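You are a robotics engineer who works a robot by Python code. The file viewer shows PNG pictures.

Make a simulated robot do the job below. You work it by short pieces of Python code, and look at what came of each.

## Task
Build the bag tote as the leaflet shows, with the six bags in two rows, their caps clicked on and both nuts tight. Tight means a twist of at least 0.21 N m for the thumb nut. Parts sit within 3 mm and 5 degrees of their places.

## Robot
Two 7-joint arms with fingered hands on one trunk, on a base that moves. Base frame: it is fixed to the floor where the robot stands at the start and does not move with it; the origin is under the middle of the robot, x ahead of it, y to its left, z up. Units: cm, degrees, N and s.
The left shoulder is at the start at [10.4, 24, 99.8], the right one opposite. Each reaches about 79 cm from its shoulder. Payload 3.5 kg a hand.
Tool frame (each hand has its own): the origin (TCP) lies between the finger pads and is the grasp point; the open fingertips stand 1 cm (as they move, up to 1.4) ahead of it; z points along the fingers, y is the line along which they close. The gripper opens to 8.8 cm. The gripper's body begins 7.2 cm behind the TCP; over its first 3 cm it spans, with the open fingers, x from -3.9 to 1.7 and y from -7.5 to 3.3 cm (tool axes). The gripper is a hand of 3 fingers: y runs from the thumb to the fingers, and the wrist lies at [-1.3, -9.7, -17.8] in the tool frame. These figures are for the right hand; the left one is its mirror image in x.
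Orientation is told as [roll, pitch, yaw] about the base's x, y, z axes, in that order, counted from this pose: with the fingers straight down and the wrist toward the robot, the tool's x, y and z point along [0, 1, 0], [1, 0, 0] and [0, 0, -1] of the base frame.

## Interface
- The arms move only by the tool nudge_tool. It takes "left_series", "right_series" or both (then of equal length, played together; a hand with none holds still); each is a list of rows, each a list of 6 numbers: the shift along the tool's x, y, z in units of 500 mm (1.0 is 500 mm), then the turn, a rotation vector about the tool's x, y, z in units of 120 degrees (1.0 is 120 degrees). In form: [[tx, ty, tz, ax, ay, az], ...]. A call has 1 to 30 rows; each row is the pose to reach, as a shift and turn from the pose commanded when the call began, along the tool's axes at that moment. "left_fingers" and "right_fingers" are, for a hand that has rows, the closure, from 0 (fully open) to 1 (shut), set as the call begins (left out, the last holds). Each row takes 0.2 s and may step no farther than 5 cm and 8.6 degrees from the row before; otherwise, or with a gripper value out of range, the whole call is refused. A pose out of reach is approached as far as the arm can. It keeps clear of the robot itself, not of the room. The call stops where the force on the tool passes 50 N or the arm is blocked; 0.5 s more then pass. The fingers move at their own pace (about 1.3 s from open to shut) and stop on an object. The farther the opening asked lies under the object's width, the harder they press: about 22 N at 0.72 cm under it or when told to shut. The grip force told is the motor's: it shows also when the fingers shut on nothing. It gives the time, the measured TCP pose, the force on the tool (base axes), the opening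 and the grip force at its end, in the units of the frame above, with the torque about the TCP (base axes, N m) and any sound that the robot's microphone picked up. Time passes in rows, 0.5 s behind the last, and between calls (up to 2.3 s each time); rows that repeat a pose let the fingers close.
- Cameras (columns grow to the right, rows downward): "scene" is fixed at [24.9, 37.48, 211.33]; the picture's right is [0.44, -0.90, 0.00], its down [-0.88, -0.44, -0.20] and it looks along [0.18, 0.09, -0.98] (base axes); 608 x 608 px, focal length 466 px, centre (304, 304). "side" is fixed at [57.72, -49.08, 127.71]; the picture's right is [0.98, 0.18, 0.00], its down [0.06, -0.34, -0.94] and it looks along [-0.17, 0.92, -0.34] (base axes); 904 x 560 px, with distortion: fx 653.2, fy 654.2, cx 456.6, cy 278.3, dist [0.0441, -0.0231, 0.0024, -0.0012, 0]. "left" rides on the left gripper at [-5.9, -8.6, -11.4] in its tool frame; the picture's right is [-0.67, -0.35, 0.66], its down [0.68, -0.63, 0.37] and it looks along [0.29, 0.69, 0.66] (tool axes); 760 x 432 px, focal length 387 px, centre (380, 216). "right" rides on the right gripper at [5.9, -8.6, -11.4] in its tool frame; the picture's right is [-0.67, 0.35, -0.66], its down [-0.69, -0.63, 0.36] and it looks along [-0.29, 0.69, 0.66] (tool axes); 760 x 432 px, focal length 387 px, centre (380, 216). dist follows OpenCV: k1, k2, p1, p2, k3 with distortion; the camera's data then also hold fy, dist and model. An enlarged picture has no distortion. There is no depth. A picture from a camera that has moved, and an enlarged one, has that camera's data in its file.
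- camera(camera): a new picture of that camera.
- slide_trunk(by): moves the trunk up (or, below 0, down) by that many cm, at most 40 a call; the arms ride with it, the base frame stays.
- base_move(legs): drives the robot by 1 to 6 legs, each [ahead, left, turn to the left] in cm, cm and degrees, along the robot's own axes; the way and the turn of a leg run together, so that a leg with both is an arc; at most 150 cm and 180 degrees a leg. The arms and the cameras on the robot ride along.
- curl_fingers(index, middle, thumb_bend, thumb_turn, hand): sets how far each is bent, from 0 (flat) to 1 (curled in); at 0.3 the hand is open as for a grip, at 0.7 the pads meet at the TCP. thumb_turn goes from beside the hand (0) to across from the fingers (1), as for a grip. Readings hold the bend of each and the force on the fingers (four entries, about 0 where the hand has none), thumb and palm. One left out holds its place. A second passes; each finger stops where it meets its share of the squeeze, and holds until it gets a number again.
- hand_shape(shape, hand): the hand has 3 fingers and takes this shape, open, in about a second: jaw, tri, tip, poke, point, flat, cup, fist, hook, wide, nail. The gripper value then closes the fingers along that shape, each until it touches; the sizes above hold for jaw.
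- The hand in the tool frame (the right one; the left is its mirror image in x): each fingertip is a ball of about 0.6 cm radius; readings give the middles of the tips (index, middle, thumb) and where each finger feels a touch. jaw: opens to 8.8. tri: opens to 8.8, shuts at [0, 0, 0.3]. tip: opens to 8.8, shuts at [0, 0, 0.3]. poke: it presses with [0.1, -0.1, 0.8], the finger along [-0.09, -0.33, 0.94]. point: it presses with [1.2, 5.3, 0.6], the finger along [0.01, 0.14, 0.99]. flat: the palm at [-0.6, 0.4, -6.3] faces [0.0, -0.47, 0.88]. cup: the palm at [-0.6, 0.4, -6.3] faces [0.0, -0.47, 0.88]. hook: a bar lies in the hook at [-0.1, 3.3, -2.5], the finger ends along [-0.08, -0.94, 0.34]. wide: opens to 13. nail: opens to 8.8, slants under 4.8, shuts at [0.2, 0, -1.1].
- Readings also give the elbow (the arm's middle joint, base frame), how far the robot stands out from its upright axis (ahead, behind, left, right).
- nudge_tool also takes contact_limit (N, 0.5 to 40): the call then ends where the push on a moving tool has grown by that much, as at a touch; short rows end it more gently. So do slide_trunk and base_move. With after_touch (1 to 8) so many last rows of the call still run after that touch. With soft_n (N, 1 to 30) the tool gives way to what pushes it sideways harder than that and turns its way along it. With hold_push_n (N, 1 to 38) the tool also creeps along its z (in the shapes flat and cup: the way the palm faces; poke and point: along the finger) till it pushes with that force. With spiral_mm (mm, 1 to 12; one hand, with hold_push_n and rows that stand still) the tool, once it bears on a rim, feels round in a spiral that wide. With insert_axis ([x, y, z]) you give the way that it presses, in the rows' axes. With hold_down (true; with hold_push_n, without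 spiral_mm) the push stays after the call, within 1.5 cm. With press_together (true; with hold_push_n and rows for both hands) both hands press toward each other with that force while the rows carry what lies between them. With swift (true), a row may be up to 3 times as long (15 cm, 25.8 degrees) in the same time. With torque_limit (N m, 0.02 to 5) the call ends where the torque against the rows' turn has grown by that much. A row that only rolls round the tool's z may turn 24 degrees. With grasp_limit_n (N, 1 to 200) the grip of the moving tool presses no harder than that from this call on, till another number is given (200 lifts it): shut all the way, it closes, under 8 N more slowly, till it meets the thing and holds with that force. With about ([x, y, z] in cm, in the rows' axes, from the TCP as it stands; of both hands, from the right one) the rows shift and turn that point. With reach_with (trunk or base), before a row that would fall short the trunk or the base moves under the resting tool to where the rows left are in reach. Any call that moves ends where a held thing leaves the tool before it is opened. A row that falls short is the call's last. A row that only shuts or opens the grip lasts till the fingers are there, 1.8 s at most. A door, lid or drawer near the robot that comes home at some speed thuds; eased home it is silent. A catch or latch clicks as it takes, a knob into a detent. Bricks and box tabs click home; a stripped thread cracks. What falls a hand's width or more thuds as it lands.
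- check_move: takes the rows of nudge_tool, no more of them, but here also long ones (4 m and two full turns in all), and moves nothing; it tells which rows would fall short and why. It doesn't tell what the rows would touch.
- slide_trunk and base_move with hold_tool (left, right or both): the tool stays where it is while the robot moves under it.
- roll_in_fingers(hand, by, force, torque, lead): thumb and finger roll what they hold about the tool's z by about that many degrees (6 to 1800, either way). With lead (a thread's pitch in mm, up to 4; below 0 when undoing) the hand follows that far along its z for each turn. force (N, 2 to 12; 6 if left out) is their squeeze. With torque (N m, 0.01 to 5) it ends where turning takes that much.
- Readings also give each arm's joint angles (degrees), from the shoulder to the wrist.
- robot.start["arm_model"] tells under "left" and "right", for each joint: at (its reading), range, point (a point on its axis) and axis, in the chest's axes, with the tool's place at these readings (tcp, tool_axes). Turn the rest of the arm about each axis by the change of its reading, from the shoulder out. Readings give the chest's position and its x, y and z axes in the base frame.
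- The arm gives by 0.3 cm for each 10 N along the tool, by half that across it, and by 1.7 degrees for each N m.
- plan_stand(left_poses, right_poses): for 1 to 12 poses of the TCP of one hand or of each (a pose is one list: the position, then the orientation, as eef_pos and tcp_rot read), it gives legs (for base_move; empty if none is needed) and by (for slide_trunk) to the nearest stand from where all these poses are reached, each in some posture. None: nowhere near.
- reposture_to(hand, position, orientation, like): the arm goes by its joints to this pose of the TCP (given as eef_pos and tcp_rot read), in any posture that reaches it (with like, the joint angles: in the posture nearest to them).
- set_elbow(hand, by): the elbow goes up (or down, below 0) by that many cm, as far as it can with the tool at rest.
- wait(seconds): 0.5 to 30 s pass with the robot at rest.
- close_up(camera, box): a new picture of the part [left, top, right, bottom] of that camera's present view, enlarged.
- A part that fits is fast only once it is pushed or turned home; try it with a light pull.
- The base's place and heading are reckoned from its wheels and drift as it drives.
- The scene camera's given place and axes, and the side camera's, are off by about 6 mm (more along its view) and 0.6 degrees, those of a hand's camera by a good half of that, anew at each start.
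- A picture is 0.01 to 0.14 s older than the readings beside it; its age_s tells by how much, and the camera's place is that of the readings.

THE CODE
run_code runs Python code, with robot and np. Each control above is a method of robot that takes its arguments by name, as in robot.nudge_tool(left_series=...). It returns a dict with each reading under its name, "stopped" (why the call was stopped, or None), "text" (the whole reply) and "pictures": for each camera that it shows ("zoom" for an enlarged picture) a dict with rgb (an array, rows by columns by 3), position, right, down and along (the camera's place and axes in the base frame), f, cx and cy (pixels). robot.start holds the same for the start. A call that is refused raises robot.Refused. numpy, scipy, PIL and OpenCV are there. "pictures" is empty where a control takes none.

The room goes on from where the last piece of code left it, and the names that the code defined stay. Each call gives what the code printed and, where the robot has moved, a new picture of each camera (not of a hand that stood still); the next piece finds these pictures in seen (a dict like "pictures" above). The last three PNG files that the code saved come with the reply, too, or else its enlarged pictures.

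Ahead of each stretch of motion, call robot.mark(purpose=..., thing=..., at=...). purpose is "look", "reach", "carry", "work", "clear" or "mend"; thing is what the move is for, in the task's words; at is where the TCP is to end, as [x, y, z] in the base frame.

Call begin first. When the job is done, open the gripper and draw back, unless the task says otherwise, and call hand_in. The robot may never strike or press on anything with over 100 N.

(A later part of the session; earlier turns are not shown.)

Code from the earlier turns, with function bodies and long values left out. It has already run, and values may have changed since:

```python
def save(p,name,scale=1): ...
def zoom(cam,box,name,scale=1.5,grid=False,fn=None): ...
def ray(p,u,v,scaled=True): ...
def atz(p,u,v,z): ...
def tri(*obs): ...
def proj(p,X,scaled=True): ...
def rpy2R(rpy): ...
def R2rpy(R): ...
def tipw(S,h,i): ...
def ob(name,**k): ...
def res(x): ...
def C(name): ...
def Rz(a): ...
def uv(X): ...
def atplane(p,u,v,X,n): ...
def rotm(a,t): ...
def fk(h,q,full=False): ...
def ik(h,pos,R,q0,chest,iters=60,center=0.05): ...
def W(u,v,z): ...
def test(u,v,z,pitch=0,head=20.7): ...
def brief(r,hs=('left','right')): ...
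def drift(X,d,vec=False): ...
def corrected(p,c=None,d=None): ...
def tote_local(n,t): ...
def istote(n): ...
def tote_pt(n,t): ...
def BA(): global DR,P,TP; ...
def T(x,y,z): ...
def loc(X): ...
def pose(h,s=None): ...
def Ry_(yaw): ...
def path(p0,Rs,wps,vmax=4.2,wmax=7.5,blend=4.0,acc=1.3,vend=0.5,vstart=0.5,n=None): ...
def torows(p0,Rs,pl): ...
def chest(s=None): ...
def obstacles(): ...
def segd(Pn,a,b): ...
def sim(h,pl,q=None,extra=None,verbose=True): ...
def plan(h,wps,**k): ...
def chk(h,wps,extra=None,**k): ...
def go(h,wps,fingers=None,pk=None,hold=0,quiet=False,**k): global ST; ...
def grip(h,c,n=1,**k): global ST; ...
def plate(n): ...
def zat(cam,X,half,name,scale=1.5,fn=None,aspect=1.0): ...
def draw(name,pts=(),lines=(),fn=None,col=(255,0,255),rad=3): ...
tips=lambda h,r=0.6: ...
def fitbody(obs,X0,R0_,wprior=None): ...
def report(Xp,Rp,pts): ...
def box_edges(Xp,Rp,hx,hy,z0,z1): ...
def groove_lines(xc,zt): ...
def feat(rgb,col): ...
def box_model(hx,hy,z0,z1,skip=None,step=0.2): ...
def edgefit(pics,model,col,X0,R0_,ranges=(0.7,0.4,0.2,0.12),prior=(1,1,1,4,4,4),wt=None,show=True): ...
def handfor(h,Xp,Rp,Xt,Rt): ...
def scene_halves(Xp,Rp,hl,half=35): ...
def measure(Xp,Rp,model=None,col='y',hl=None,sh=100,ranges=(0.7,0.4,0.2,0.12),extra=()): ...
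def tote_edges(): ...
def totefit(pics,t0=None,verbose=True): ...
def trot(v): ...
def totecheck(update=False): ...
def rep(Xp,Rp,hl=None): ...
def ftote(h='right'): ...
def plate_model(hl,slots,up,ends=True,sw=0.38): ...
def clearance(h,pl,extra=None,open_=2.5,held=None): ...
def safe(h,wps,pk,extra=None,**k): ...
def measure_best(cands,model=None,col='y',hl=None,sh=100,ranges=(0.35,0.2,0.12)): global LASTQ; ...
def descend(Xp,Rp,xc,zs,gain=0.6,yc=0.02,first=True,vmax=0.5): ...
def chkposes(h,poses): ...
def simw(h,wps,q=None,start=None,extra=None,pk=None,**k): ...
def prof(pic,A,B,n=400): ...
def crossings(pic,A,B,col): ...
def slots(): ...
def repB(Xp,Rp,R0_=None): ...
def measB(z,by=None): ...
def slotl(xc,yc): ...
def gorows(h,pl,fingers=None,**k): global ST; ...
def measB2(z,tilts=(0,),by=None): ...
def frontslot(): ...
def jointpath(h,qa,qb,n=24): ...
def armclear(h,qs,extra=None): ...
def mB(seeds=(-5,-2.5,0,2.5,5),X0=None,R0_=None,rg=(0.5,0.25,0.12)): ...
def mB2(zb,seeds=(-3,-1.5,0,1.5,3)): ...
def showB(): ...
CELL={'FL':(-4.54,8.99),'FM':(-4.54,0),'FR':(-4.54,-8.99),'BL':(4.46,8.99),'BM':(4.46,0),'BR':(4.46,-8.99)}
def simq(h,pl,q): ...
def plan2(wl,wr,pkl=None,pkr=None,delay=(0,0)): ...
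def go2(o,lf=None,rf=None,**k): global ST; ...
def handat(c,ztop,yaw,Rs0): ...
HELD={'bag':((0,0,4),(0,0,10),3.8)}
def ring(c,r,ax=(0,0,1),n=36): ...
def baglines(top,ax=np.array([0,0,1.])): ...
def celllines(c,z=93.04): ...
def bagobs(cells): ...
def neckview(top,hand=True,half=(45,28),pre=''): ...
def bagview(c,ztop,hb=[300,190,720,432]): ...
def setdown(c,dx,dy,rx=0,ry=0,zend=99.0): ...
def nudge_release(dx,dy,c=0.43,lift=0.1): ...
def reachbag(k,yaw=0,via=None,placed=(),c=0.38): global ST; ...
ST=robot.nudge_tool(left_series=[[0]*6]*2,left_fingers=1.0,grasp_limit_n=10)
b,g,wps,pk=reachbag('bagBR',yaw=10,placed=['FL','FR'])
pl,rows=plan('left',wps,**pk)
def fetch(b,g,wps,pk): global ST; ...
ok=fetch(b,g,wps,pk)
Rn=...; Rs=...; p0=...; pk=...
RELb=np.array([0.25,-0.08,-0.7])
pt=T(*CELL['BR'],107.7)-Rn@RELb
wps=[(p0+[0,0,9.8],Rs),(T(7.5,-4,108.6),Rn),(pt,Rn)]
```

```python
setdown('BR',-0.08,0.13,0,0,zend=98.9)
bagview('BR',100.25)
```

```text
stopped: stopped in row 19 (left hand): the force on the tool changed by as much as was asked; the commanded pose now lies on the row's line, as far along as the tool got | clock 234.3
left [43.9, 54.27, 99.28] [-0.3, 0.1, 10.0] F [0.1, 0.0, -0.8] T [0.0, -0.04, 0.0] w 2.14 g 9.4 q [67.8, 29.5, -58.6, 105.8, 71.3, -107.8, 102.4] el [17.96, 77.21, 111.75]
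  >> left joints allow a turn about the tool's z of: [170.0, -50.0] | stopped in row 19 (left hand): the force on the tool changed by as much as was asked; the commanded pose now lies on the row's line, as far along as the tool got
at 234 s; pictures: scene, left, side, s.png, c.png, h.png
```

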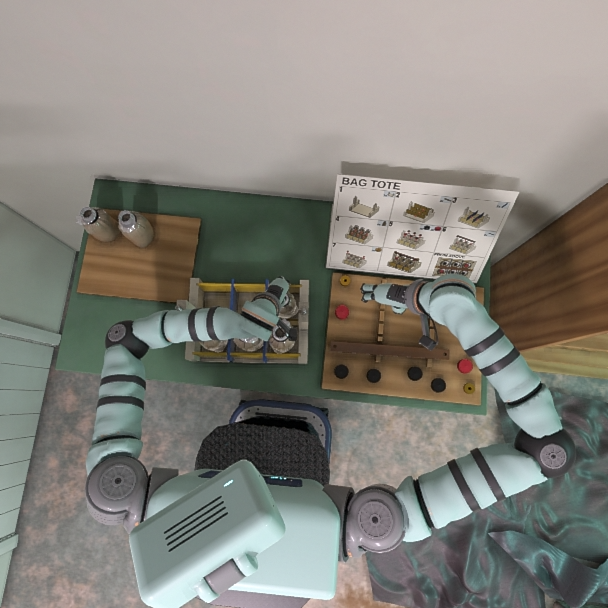

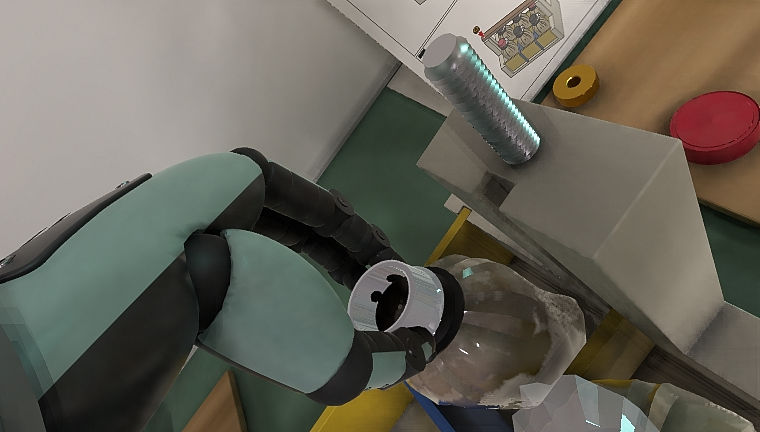

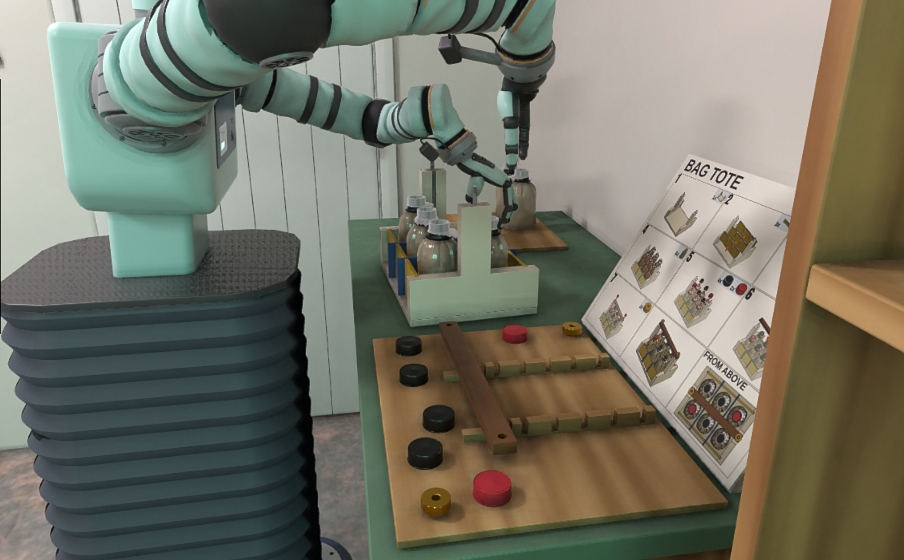

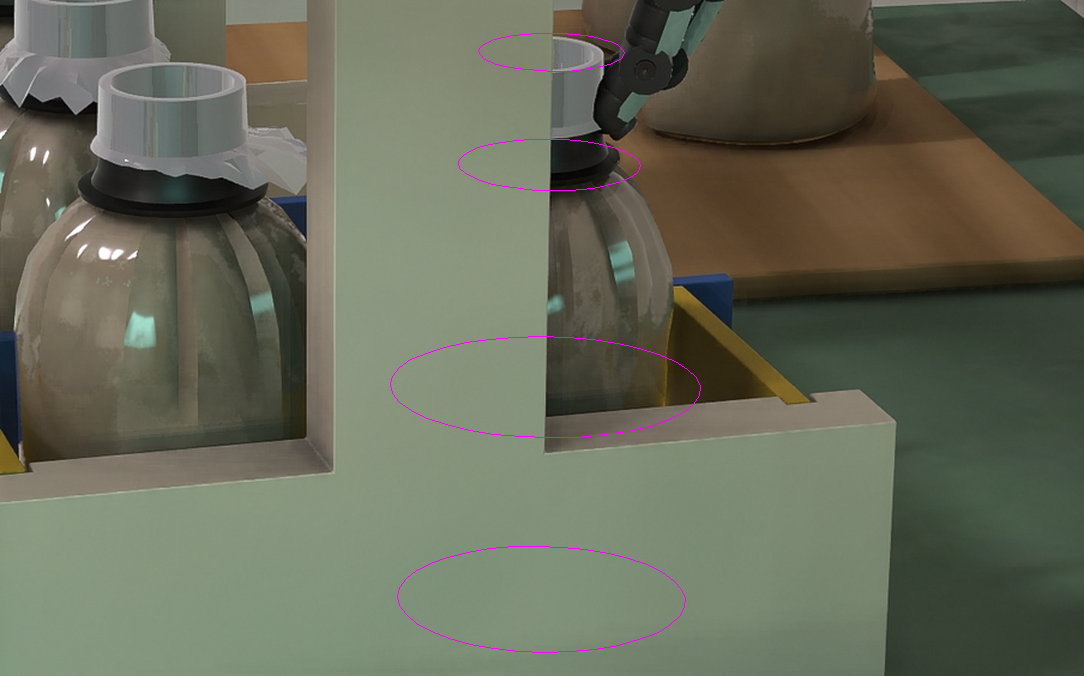

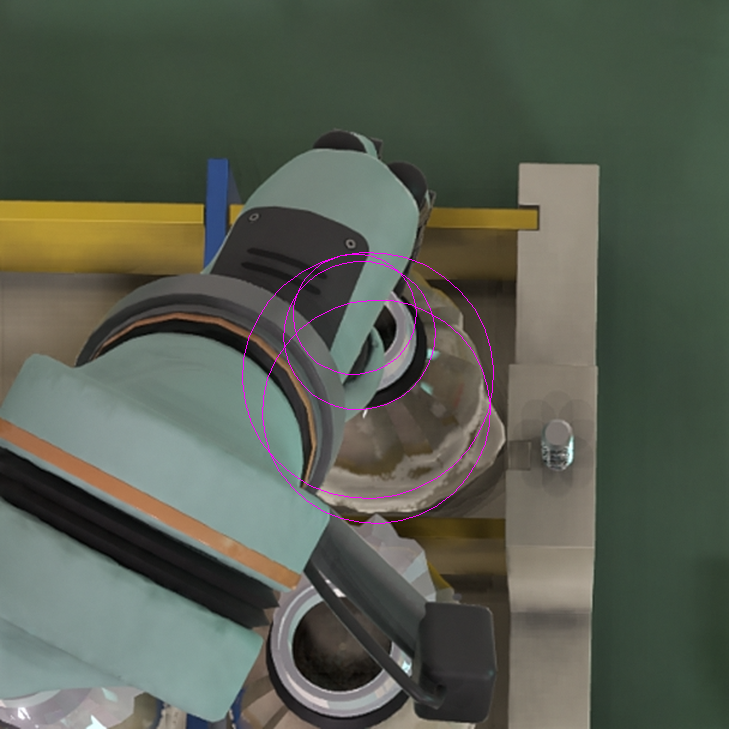

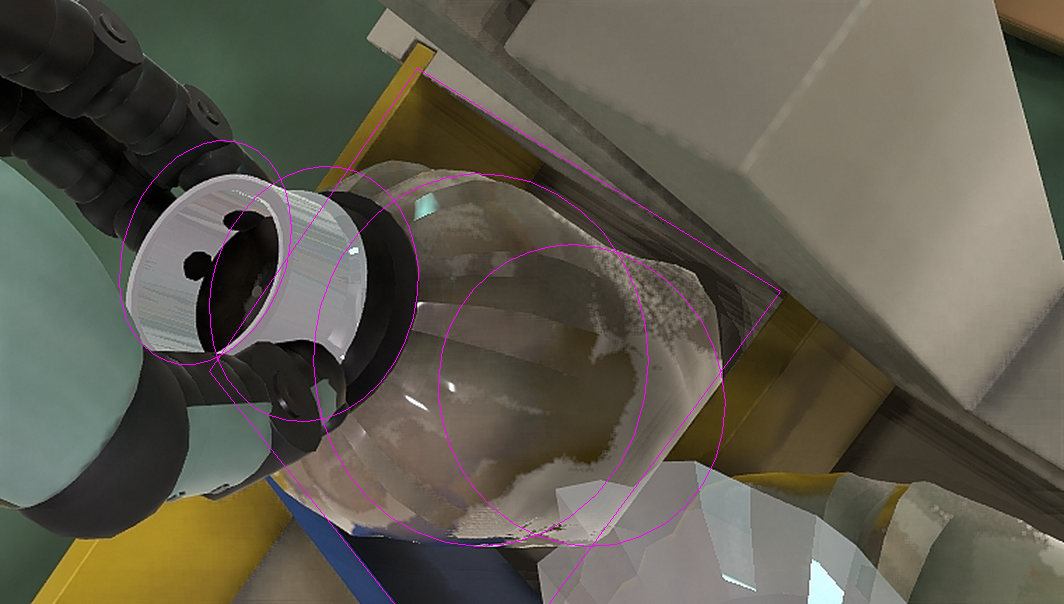

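```python
nudge_release(0.15,-0.15,c=0.42)
neckview(T(*CELL['BR'],100.25),pre='a')
b,g,wps,pk=reachbag('bagBM',yaw=10,placed=['FL','FR','FM'])
```

```text
stopped: None | clock 235.1
left [44.16, 54.28, 99.29] [-0.3, 0.1, 10.0] F [-1.3, 0.1, 1.0] T [-0.02, 0.02, 0.02] w 2.14 g 10.2 q [67.9, 29.2, -58.5, 105.0, 71.1, -107.3, 101.8] el [17.81, 77.16, 111.93]
  >> left joints allow a turn about the tool's z of: [170.0, -50.0]
stopped: None | clock 237.4
left [44.12, 54.22, 99.42] [-0.3, 0.1, 10.0] F [0.0, 0.2, 0.4] T [0.03, -0.02, 0.0] w 4.98 g 0.1 q [68.0, 29.2, -58.5, 105.1, 71.3, -107.4, 101.9] el [18.31, 77.15, 112.27]
  >> left joints allow a turn about the tool's z of: [170.0, -50.0]
tips [[-0.5, 3.08, 0.3], [0.88, 3.01, 0.26], [-0.01, -3.22, 0.24]] ff [0.1, 0.1, 0.1, 0.0, 0.1, 0.1]
20 rows
sim q [ 60.  52. -32.  49.  90. -70.   7.] margin 38 err 0.0 elbow uv [ 39.  77. 115.] {('palm', 'postR'): np.float64(3.8)}
hand clearance {('th', 'bagFR'): 3.3}
at 237 s; pictures: scene, left, side, asc.png
```

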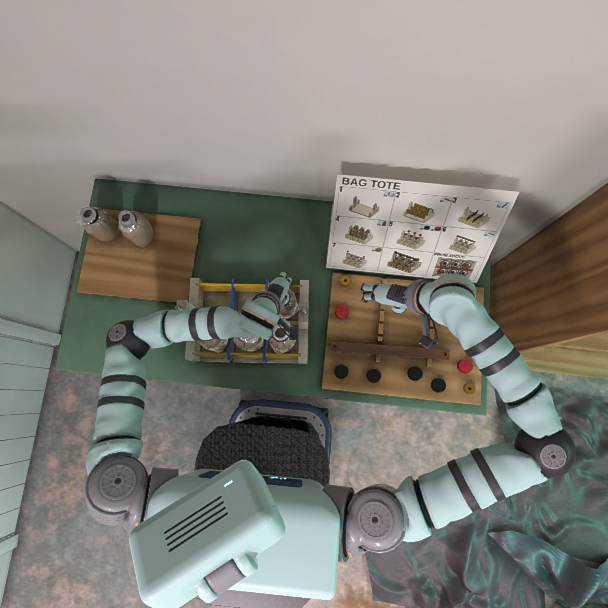

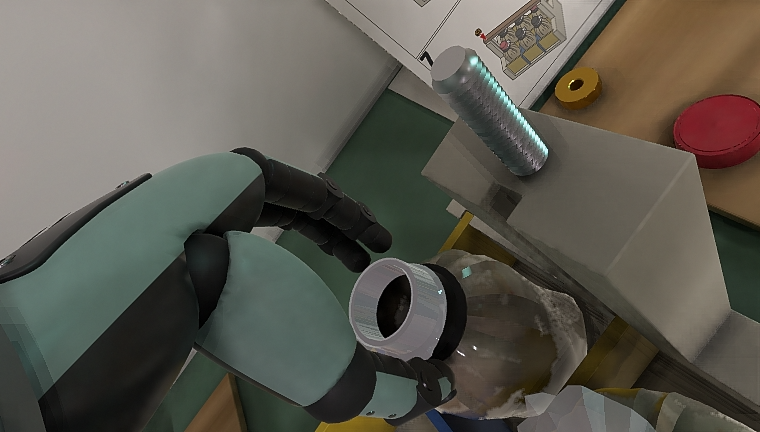

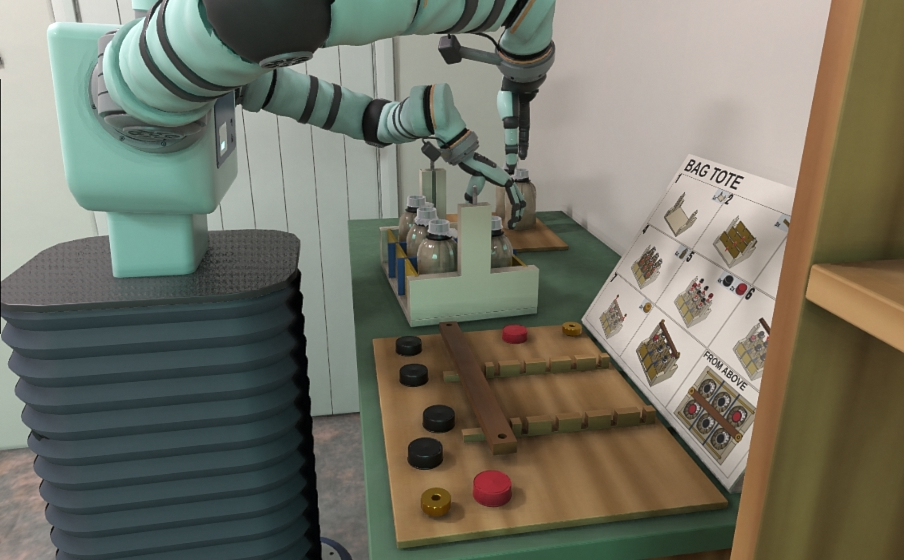

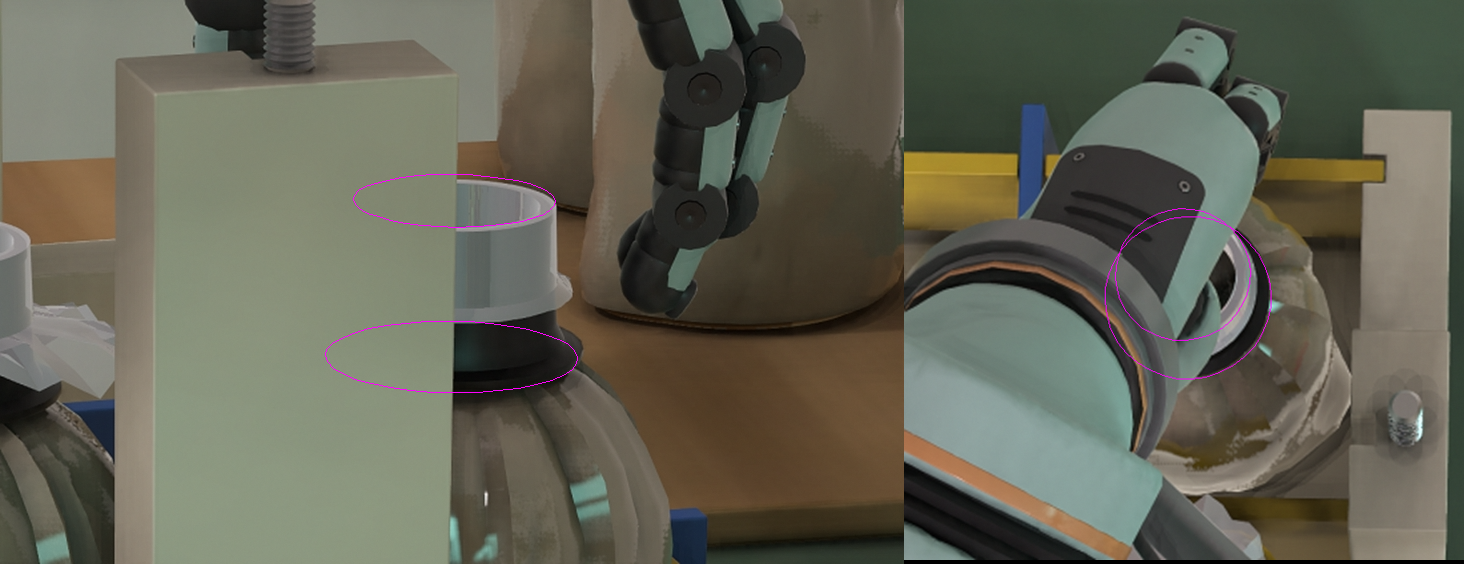

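```python
ok=fetch(b,g,wps,pk)
assert ok
p0,Rs=pose('left')
tp=np.array(ST['left_fingertips']); yc=((tp[0,1]+tp[1,1])/2+tp[2,1])/2; print('yc',yc)
RELb=np.array([0.25,-0.05,-0.7])
Rn=Ry_(10); pt=T(*CELL['BM'],107.7)-Rn@RELb
wps=[(p0+[0,0,9.8],Rs),(T(8.5,5,108.6),Rn),(pt,Rn)]
pk=dict(blend=[4.5,4],vmax=4.0,acc=0.7,vstart=0.2,vend=0.3)
safe('left',wps,pk,extra=bagobs(['FL','FR','FM','BR']),held=HELD,open_=3.3)
robot.mark(purpose='carry',thing='bag',at=[float(v) for v in pt])
go('left',wps,pk=pk); print(ST['left_fingertips'])
bagview('BM',pose('left')[0][2]+0.7)
```

```text
stopped: None | clock 241.8
left [44.54, 99.14, 98.48] [0.0, 0.0, 9.9] F [0.2, 0.2, 0.8] T [-0.02, 0.04, -0.01] w 5.3 g 0.0 q [57.1, 50.1, -24.4, 51.8, 85.2, -74.1, 8.0] el [8.71, 86.0, 113.8]
  >> left joints allow a turn about the tool's z of: [20.0, -90.0]
stopped: None | clock 243.7
left [44.59, 99.16, 98.57] [-0.1, 0.1, 9.8] F [0.8, -0.7, 3.0] T [-0.03, 0.07, -0.01] w 2.73 g 9.7 q [57.3, 50.1, -24.4, 51.6, 85.3, -74.2, 8.0] el [8.74, 86.04, 113.81]
  >> left joints allow a turn about the tool's z of: [20.0, -90.0]
[[-0.49, 1.46, 0.19], [0.95, 2.02, 0.31], [-0.06, -1.66, -0.02]] [3.3, 2.8, 0.0, 0.0, 7.6, 0.1]
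yc 0.040000000000000036
19 rows
sim q [  73.   49.  -54.  117.   87. -107.  100.] margin 27 err 0.0 elbow uv [ 42.  74. 119.] {}
hand clearance {('bag', 'bagFM'): 2.1, ('bag', 'bagBR'): 1.9}
stopped: None | clock 247.9
left [40.28, 62.04, 107.04] [0.3, -0.3, 10.1] F [0.5, 0.5, -2.1] T [-0.03, -0.01, 0.0] w 1.82 g 9.5 q [68.9, 45.0, -48.4, 117.4, 87.1, -113.8, 100.4] el [13.78, 83.33, 116.18]
  >> left joints allow a turn about the tool's z of: [130.0, -100.0]
[[-0.39, 1.13, 0.27], [0.98, 1.64, 0.28], [-0.05, -1.5, 0.29]]
at 248 s; pictures: scene, left, side, s.png, c.png, h.png
```

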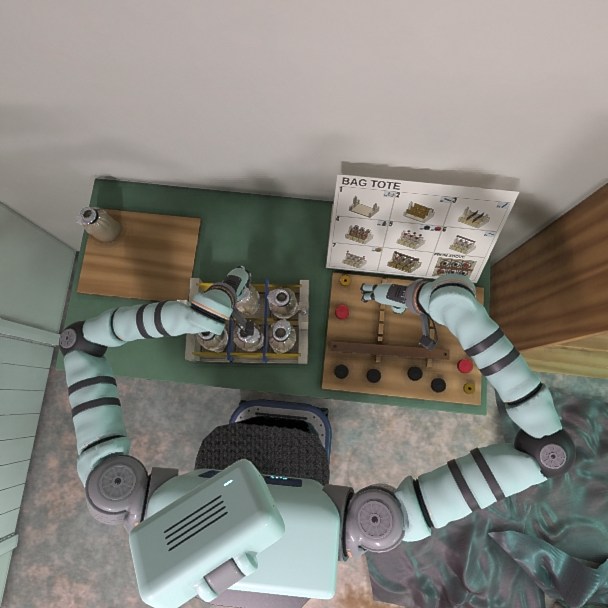

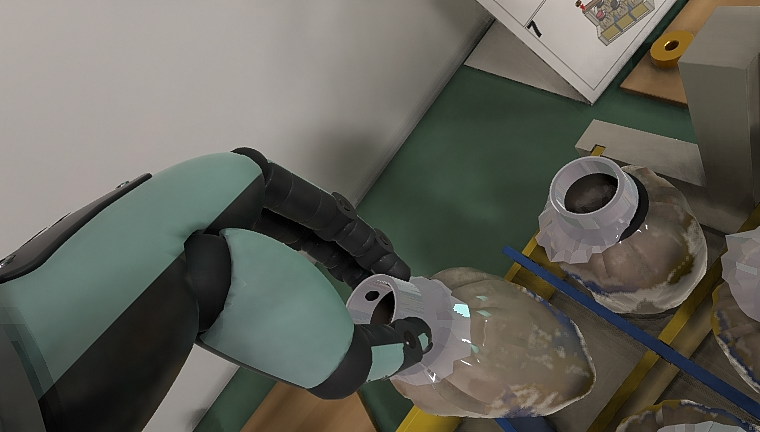

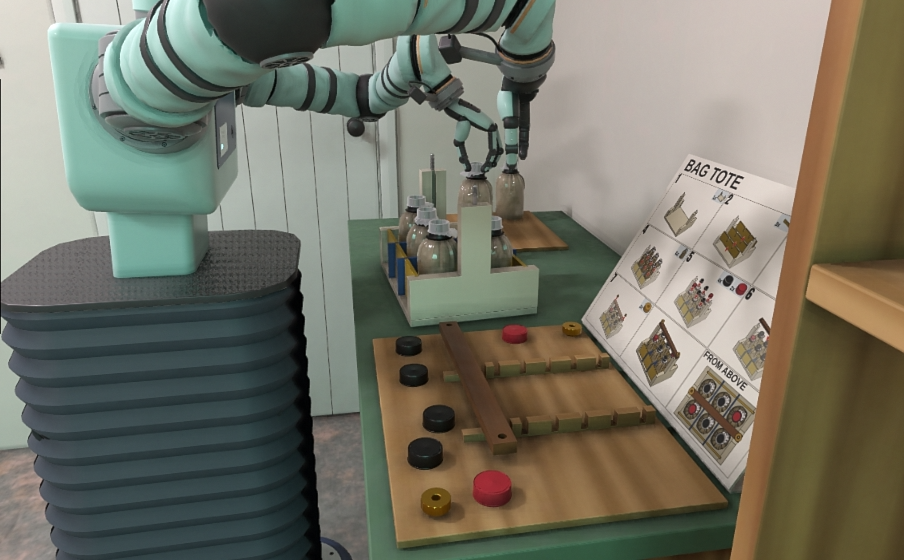

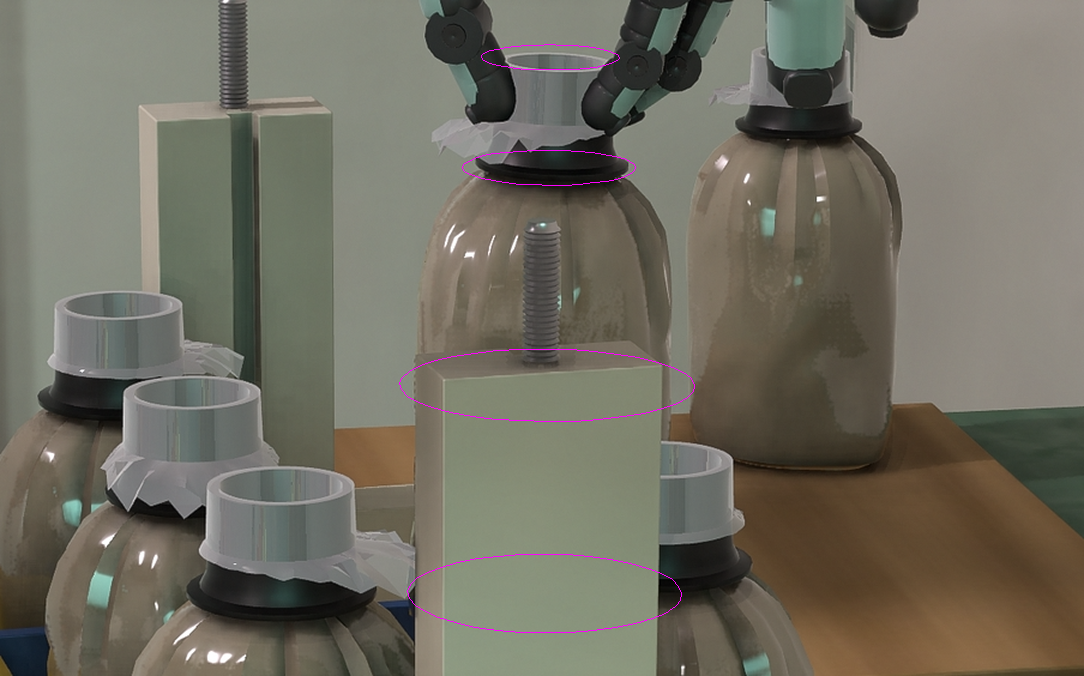

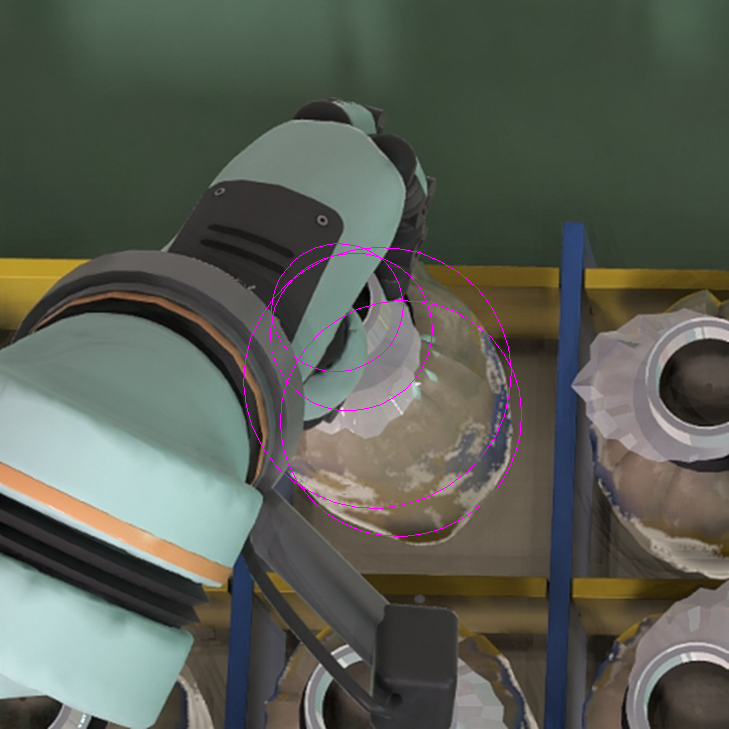

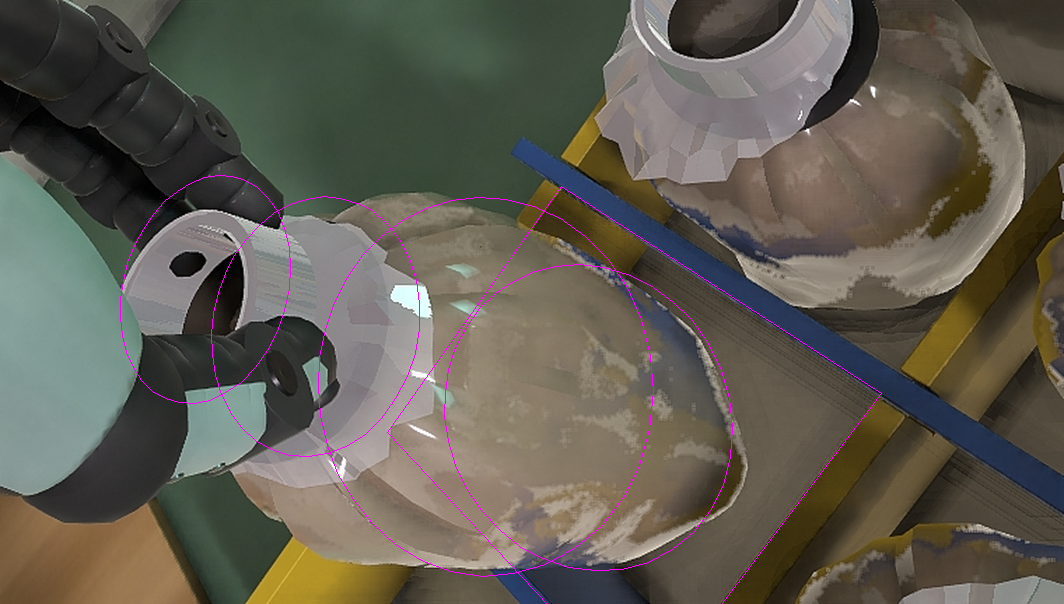

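```python
setdown('BM',-0.17,-0.48,1.4,-0.9,zend=99.0)
bagview('BM',100.25)
```

```text
stopped: stopped in row 17 (left hand): the force on the tool changed by as much as was asked; the commanded pose now lies on the row's line, as far along as the tool got | clock 251.9
left [40.34, 61.57, 99.71] [1.5, -0.7, 10.0] F [0.8, 0.2, -1.8] T [0.02, -0.02, 0.0] w 1.74 g 9.3 q [60.3, 41.3, -52.4, 116.4, 72.3, -108.3, 97.0] el [12.57, 82.44, 111.35]
  >> left joints allow a turn about the tool's z of: [150.0, -40.0] | stopped in row 17 (left hand): the force on the tool changed by as much as was asked; the commanded pose now lies on the row's line, as far along as the tool got
at 252 s; pictures: scene, left, side, s.png, c.png, h.png
```

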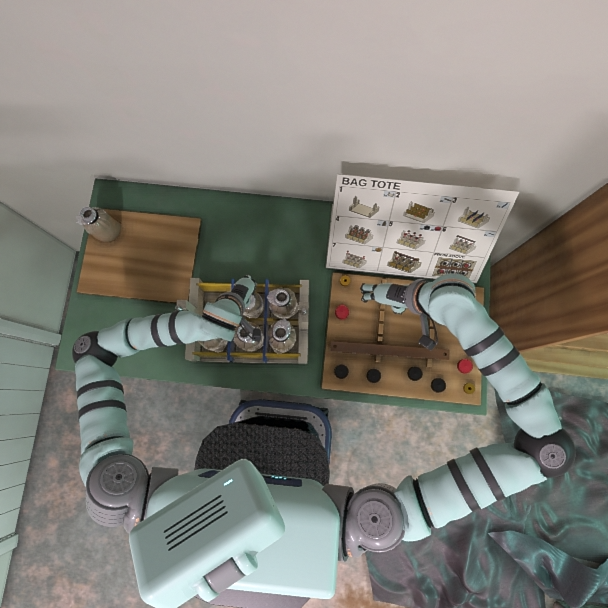

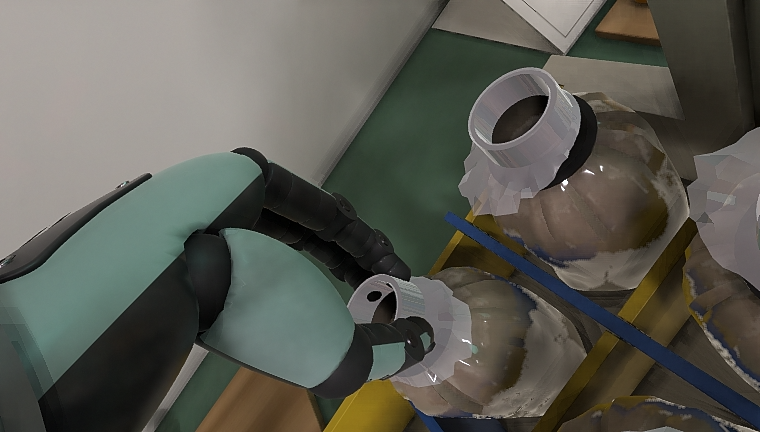

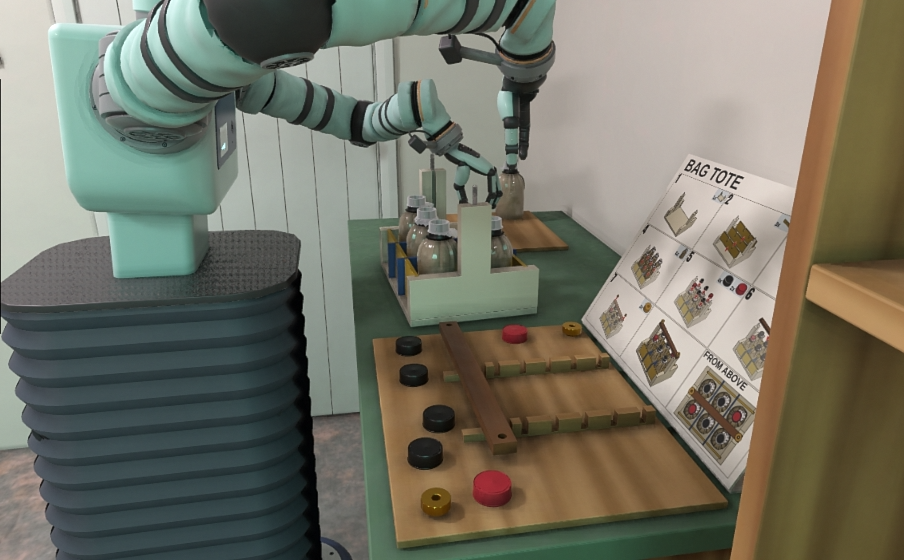

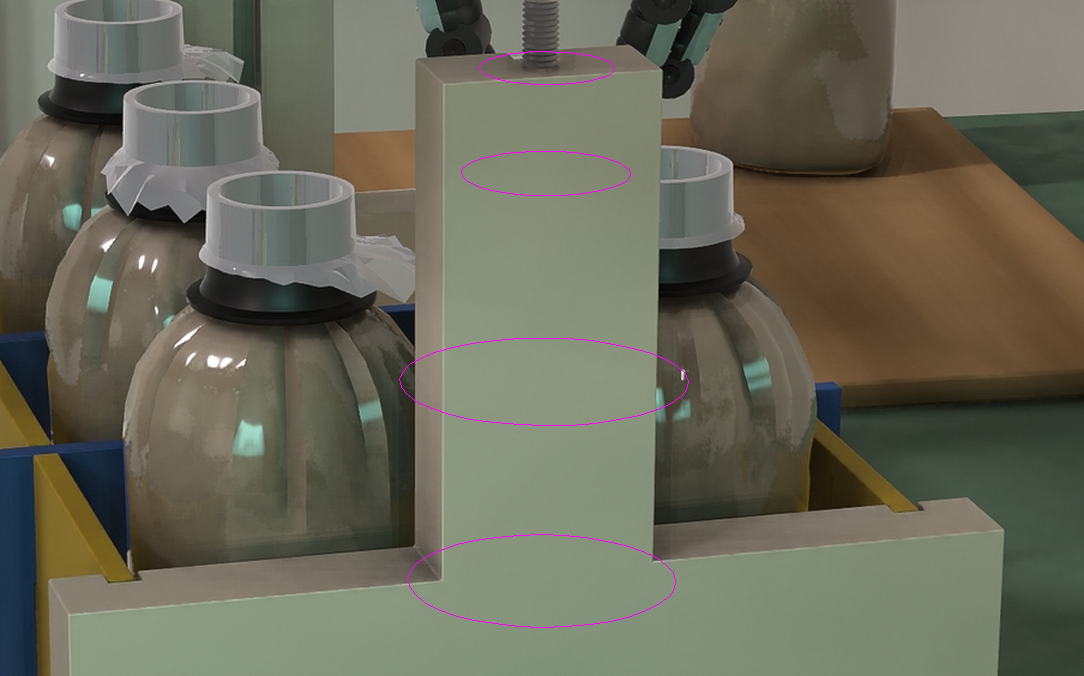

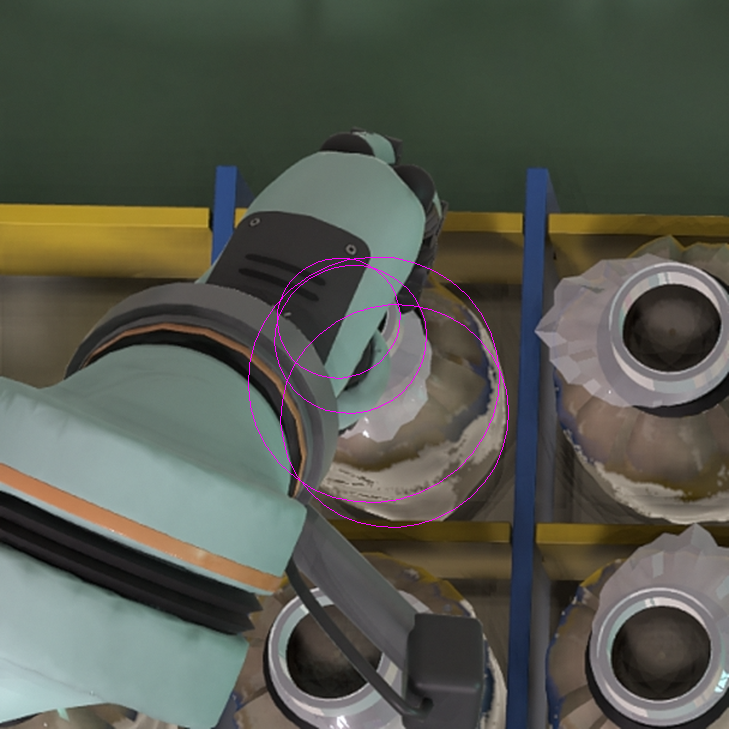

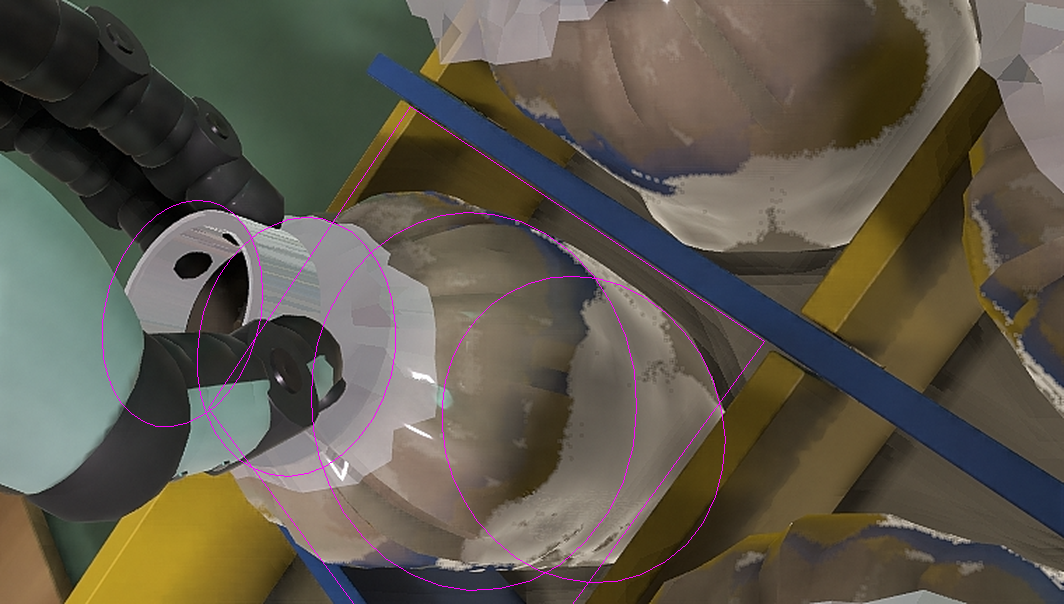

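```python
nudge_release(0,0,c=0.42)
bagview('BM',100.22)
b,g,wps,pk=reachbag('bagBL',yaw=10,placed=['FL','FR','FM','BR'])
```

```text
stopped: None | clock 253.4
left [40.31, 61.43, 99.65] [1.5, -0.8, 10.0] F [0.2, -0.1, 0.1] T [-0.01, 0.01, -0.02] w 4.93 g 0.0 q [60.2, 41.4, -52.5, 116.6, 72.3, -108.4, 97.2] el [12.46, 82.46, 111.23]
  >> left joints allow a turn about the tool's z of: [150.0, -40.0]
tips [[-0.49, 3.09, 0.34], [0.9, 3.18, 0.27], [-0.03, -3.22, 0.21]] ff [0.1, 0.1, 0.1, 0.0, 0.0, 0.0]
20 rows
sim q [ 68.  49. -19.  19.  90. -73. -21.] margin 0 err 1.7 elbow uv [ 41.  75. 118.] {}
hand clearance {('th', 'bagFM'): 3.0}
at 253 s; pictures: scene, left, side, s.png, c.png, h.png
```

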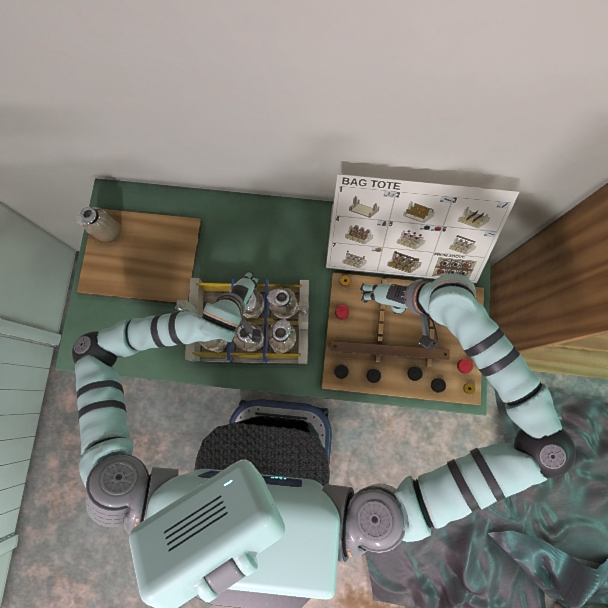

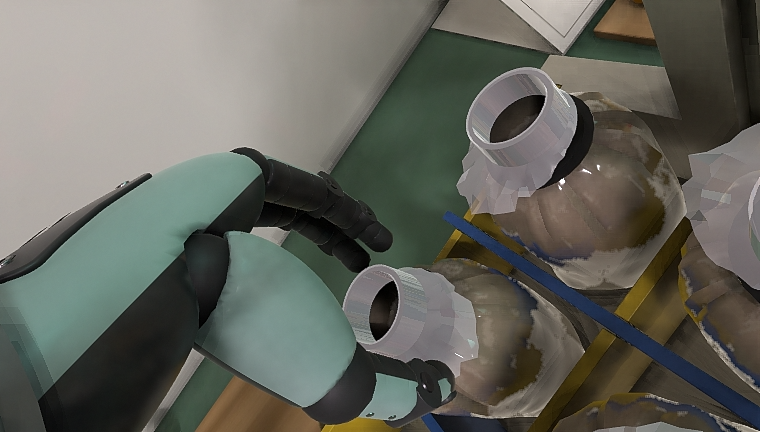

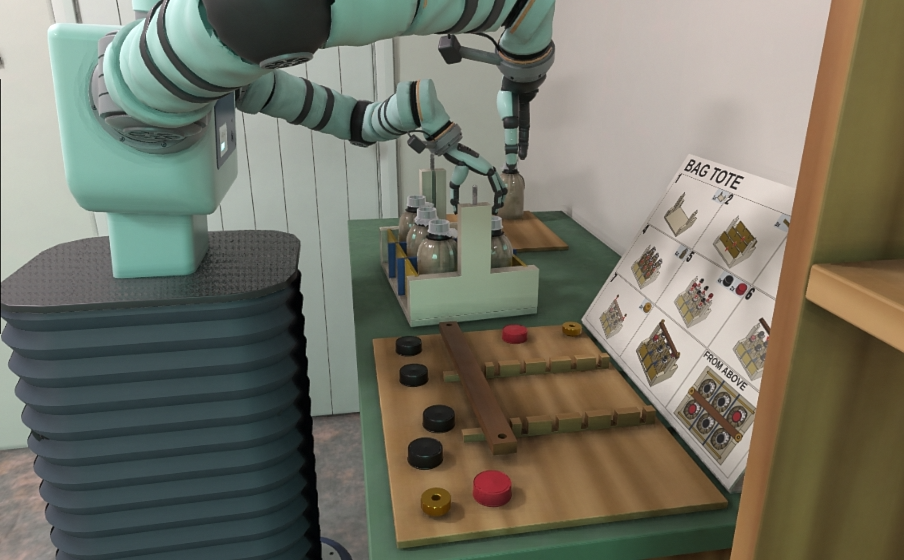

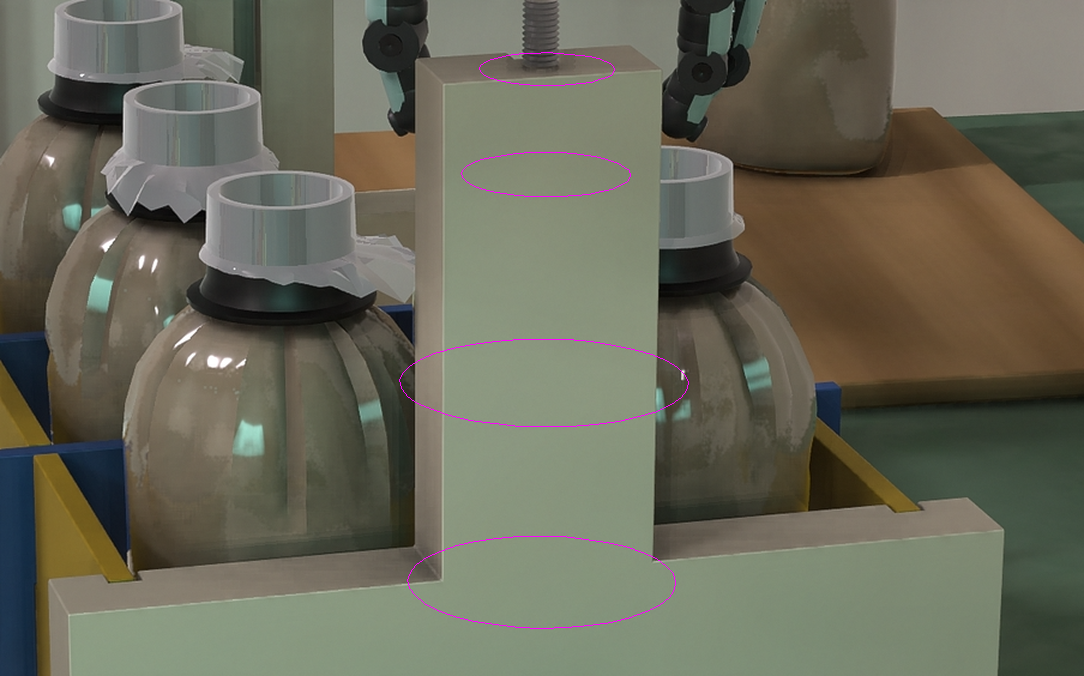

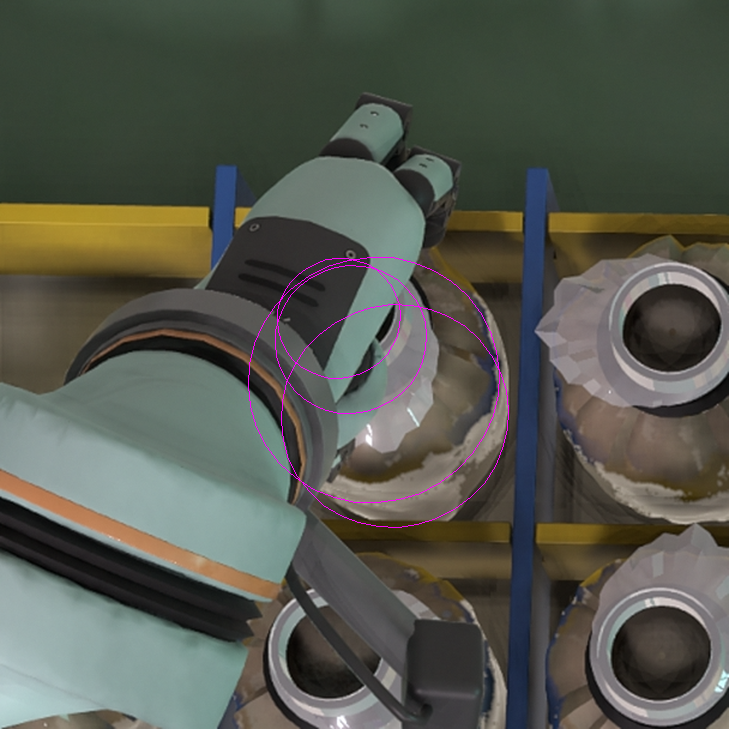

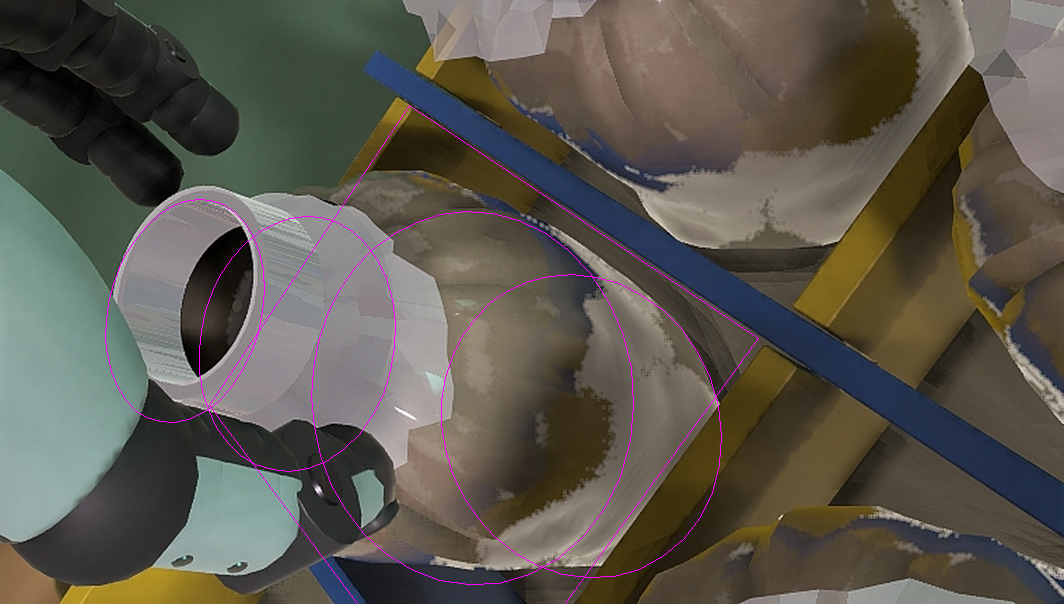

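```python
for yaw in (25,35,45):
    b,g,wps,pk=reachbag('bagBL',yaw=yaw,placed=['FL','FR','FM','BR'])
    pl,rows=plan('left',wps,**pk)
    print(yaw,robot.check_move(left_series=rows)['text'].split('\n')[0])
    q=sim('left',pl,verbose=False); Rg=Ry_(yaw)
    for y2 in (10,21):
        Rn=Ry_(y2); pt=T(*CELL['BL'],107.7)-Rn@RELb
        w2=[(g+[0,0,9.3],Rg),(T(10.5,11,108.3),Rn),(pt,Rn),(pt+[0,0,-7.4],Rn)]
        simw('left',w2,q=q,start=(g,Rg),extra=bagobs(['FL','BM']),pk=dict(blend=[4.5,4,0.1]),held=HELD,open_=5.0)
```

```text
21 rows
sim q [ 67.  51. -30.  25.  87. -65.   0.] margin 23 err 0.0 elbow uv [ 41.  76. 118.] {}
hand clearance {('th', 'bagFM'): 3.0}
25 every row is in reach
sim q [ 53.  60. -47. 122.  74. -92.  84.] margin 21 err 0.0 elbow uv [ 35.  81. 114.] {('wrist', 'postL'): np.float64(2.1), ('palm', 'postL'): np.float64(2.2)}
hand clearance {('th', 'postL'): 2.5, ('th', 'bagFL'): 3.1, ('th2', 'postL'): 2.1, ('th2', 'bagFL'): 3.5, ('bag', 'postL'): 1.1, ('bag', 'bagFL'): 1.5, ('bag', 'bagBM'): 1.3}
sim q [  57.   59.  -53.  123.   74. -100.  102.] margin 20 err 0.0 elbow uv [ 37.  80. 115.] {('wrist', 'postL'): np.float64(2.7), ('palm', 'postL'): np.float64(2.7)}
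hand clearance {('th', 'postL'): 3.2, ('th', 'bagFL'): 3.0, ('th2', 'postL'): 2.8, ('th2', 'bagFL'): 3.3, ('bag', 'postL'): 1.1, ('bag', 'bagFL'): 1.5, ('bag', 'bagBM'): 1.3}
21 rows
sim q [ 64.  53. -36.  34.  81. -64.  19.] margin 27 err 0.0 elbow uv [ 40.  77. 117.] {}
hand clearance {('th', 'bagFM'): 3.0}
35 every row is in reach
sim q [ 54.  61. -49. 122.  74. -91.  85.] margin 21 err 0.0 elbow uv [ 35.  81. 115.] {('wrist', 'postL'): np.float64(2.1), ('palm', 'postL'): np.float64(2.2)}
hand clearance {('th', 'postL'): 2.5, ('th', 'bagFL'): 3.1, ('th2', 'postL'): 2.1, ('th2', 'bagFL'): 3.5, ('bag', 'postL'): 1.1, ('bag', 'bagFL'): 1.5, ('bag', 'bagBM'): 1.3}
sim q [ 59.  60. -55. 123.  74. -99. 102.] margin 20 err 0.0 elbow uv [ 37.  80. 116.] {('wrist', 'postL'): np.float64(2.7), ('palm', 'postL'): np.float64(2.7)}
hand clearance {('th', 'postL'): 3.2, ('th', 'bagFL'): 3.0, ('th2', 'postL'): 2.8, ('th2', 'bagFL'): 3.3, ('bag', 'postL'): 1.1, ('bag', 'bagFL'): 1.5, ('bag', 'bagBM'): 1.3}
21 rows
sim q [ 65.  54. -41.  38.  76. -65.  37.] margin 27 err 0.0 elbow uv [ 40.  77. 117.] {}
hand clearance {('th', 'bagFM'): 3.0}
45 every row is in reach
sim q [ 55.  61. -51. 122.  73. -90.  85.] margin 21 err 0.0 elbow uv [ 36.  81. 115.] {('wrist', 'postL'): np.float64(2.1), ('palm', 'postL'): np.float64(2.2)}
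hand clearance {('th', 'postL'): 2.5, ('th', 'bagFL'): 3.1, ('th2', 'postL'): 2.1, ('th2', 'bagFL'): 3.5, ('bag', 'postL'): 1.1, ('bag', 'bagFL'): 1.5, ('bag', 'bagBM'): 1.3}
sim q [ 59.  60. -56. 123.  74. -98. 102.] margin 20 err 0.0 elbow uv [ 37.  80. 116.] {('wrist', 'postL'): np.float64(2.7), ('palm', 'postL'): np.float64(2.7)}
hand clearance {('th', 'postL'): 3.2, ('th', 'bagFL'): 3.0, ('th2', 'postL'): 2.8, ('th2', 'bagFL'): 3.3, ('bag', 'postL'): 1.1, ('bag', 'bagFL'): 1.5, ('bag', 'bagBM'): 1.3}
at 253 s; pictures: scene, side
```

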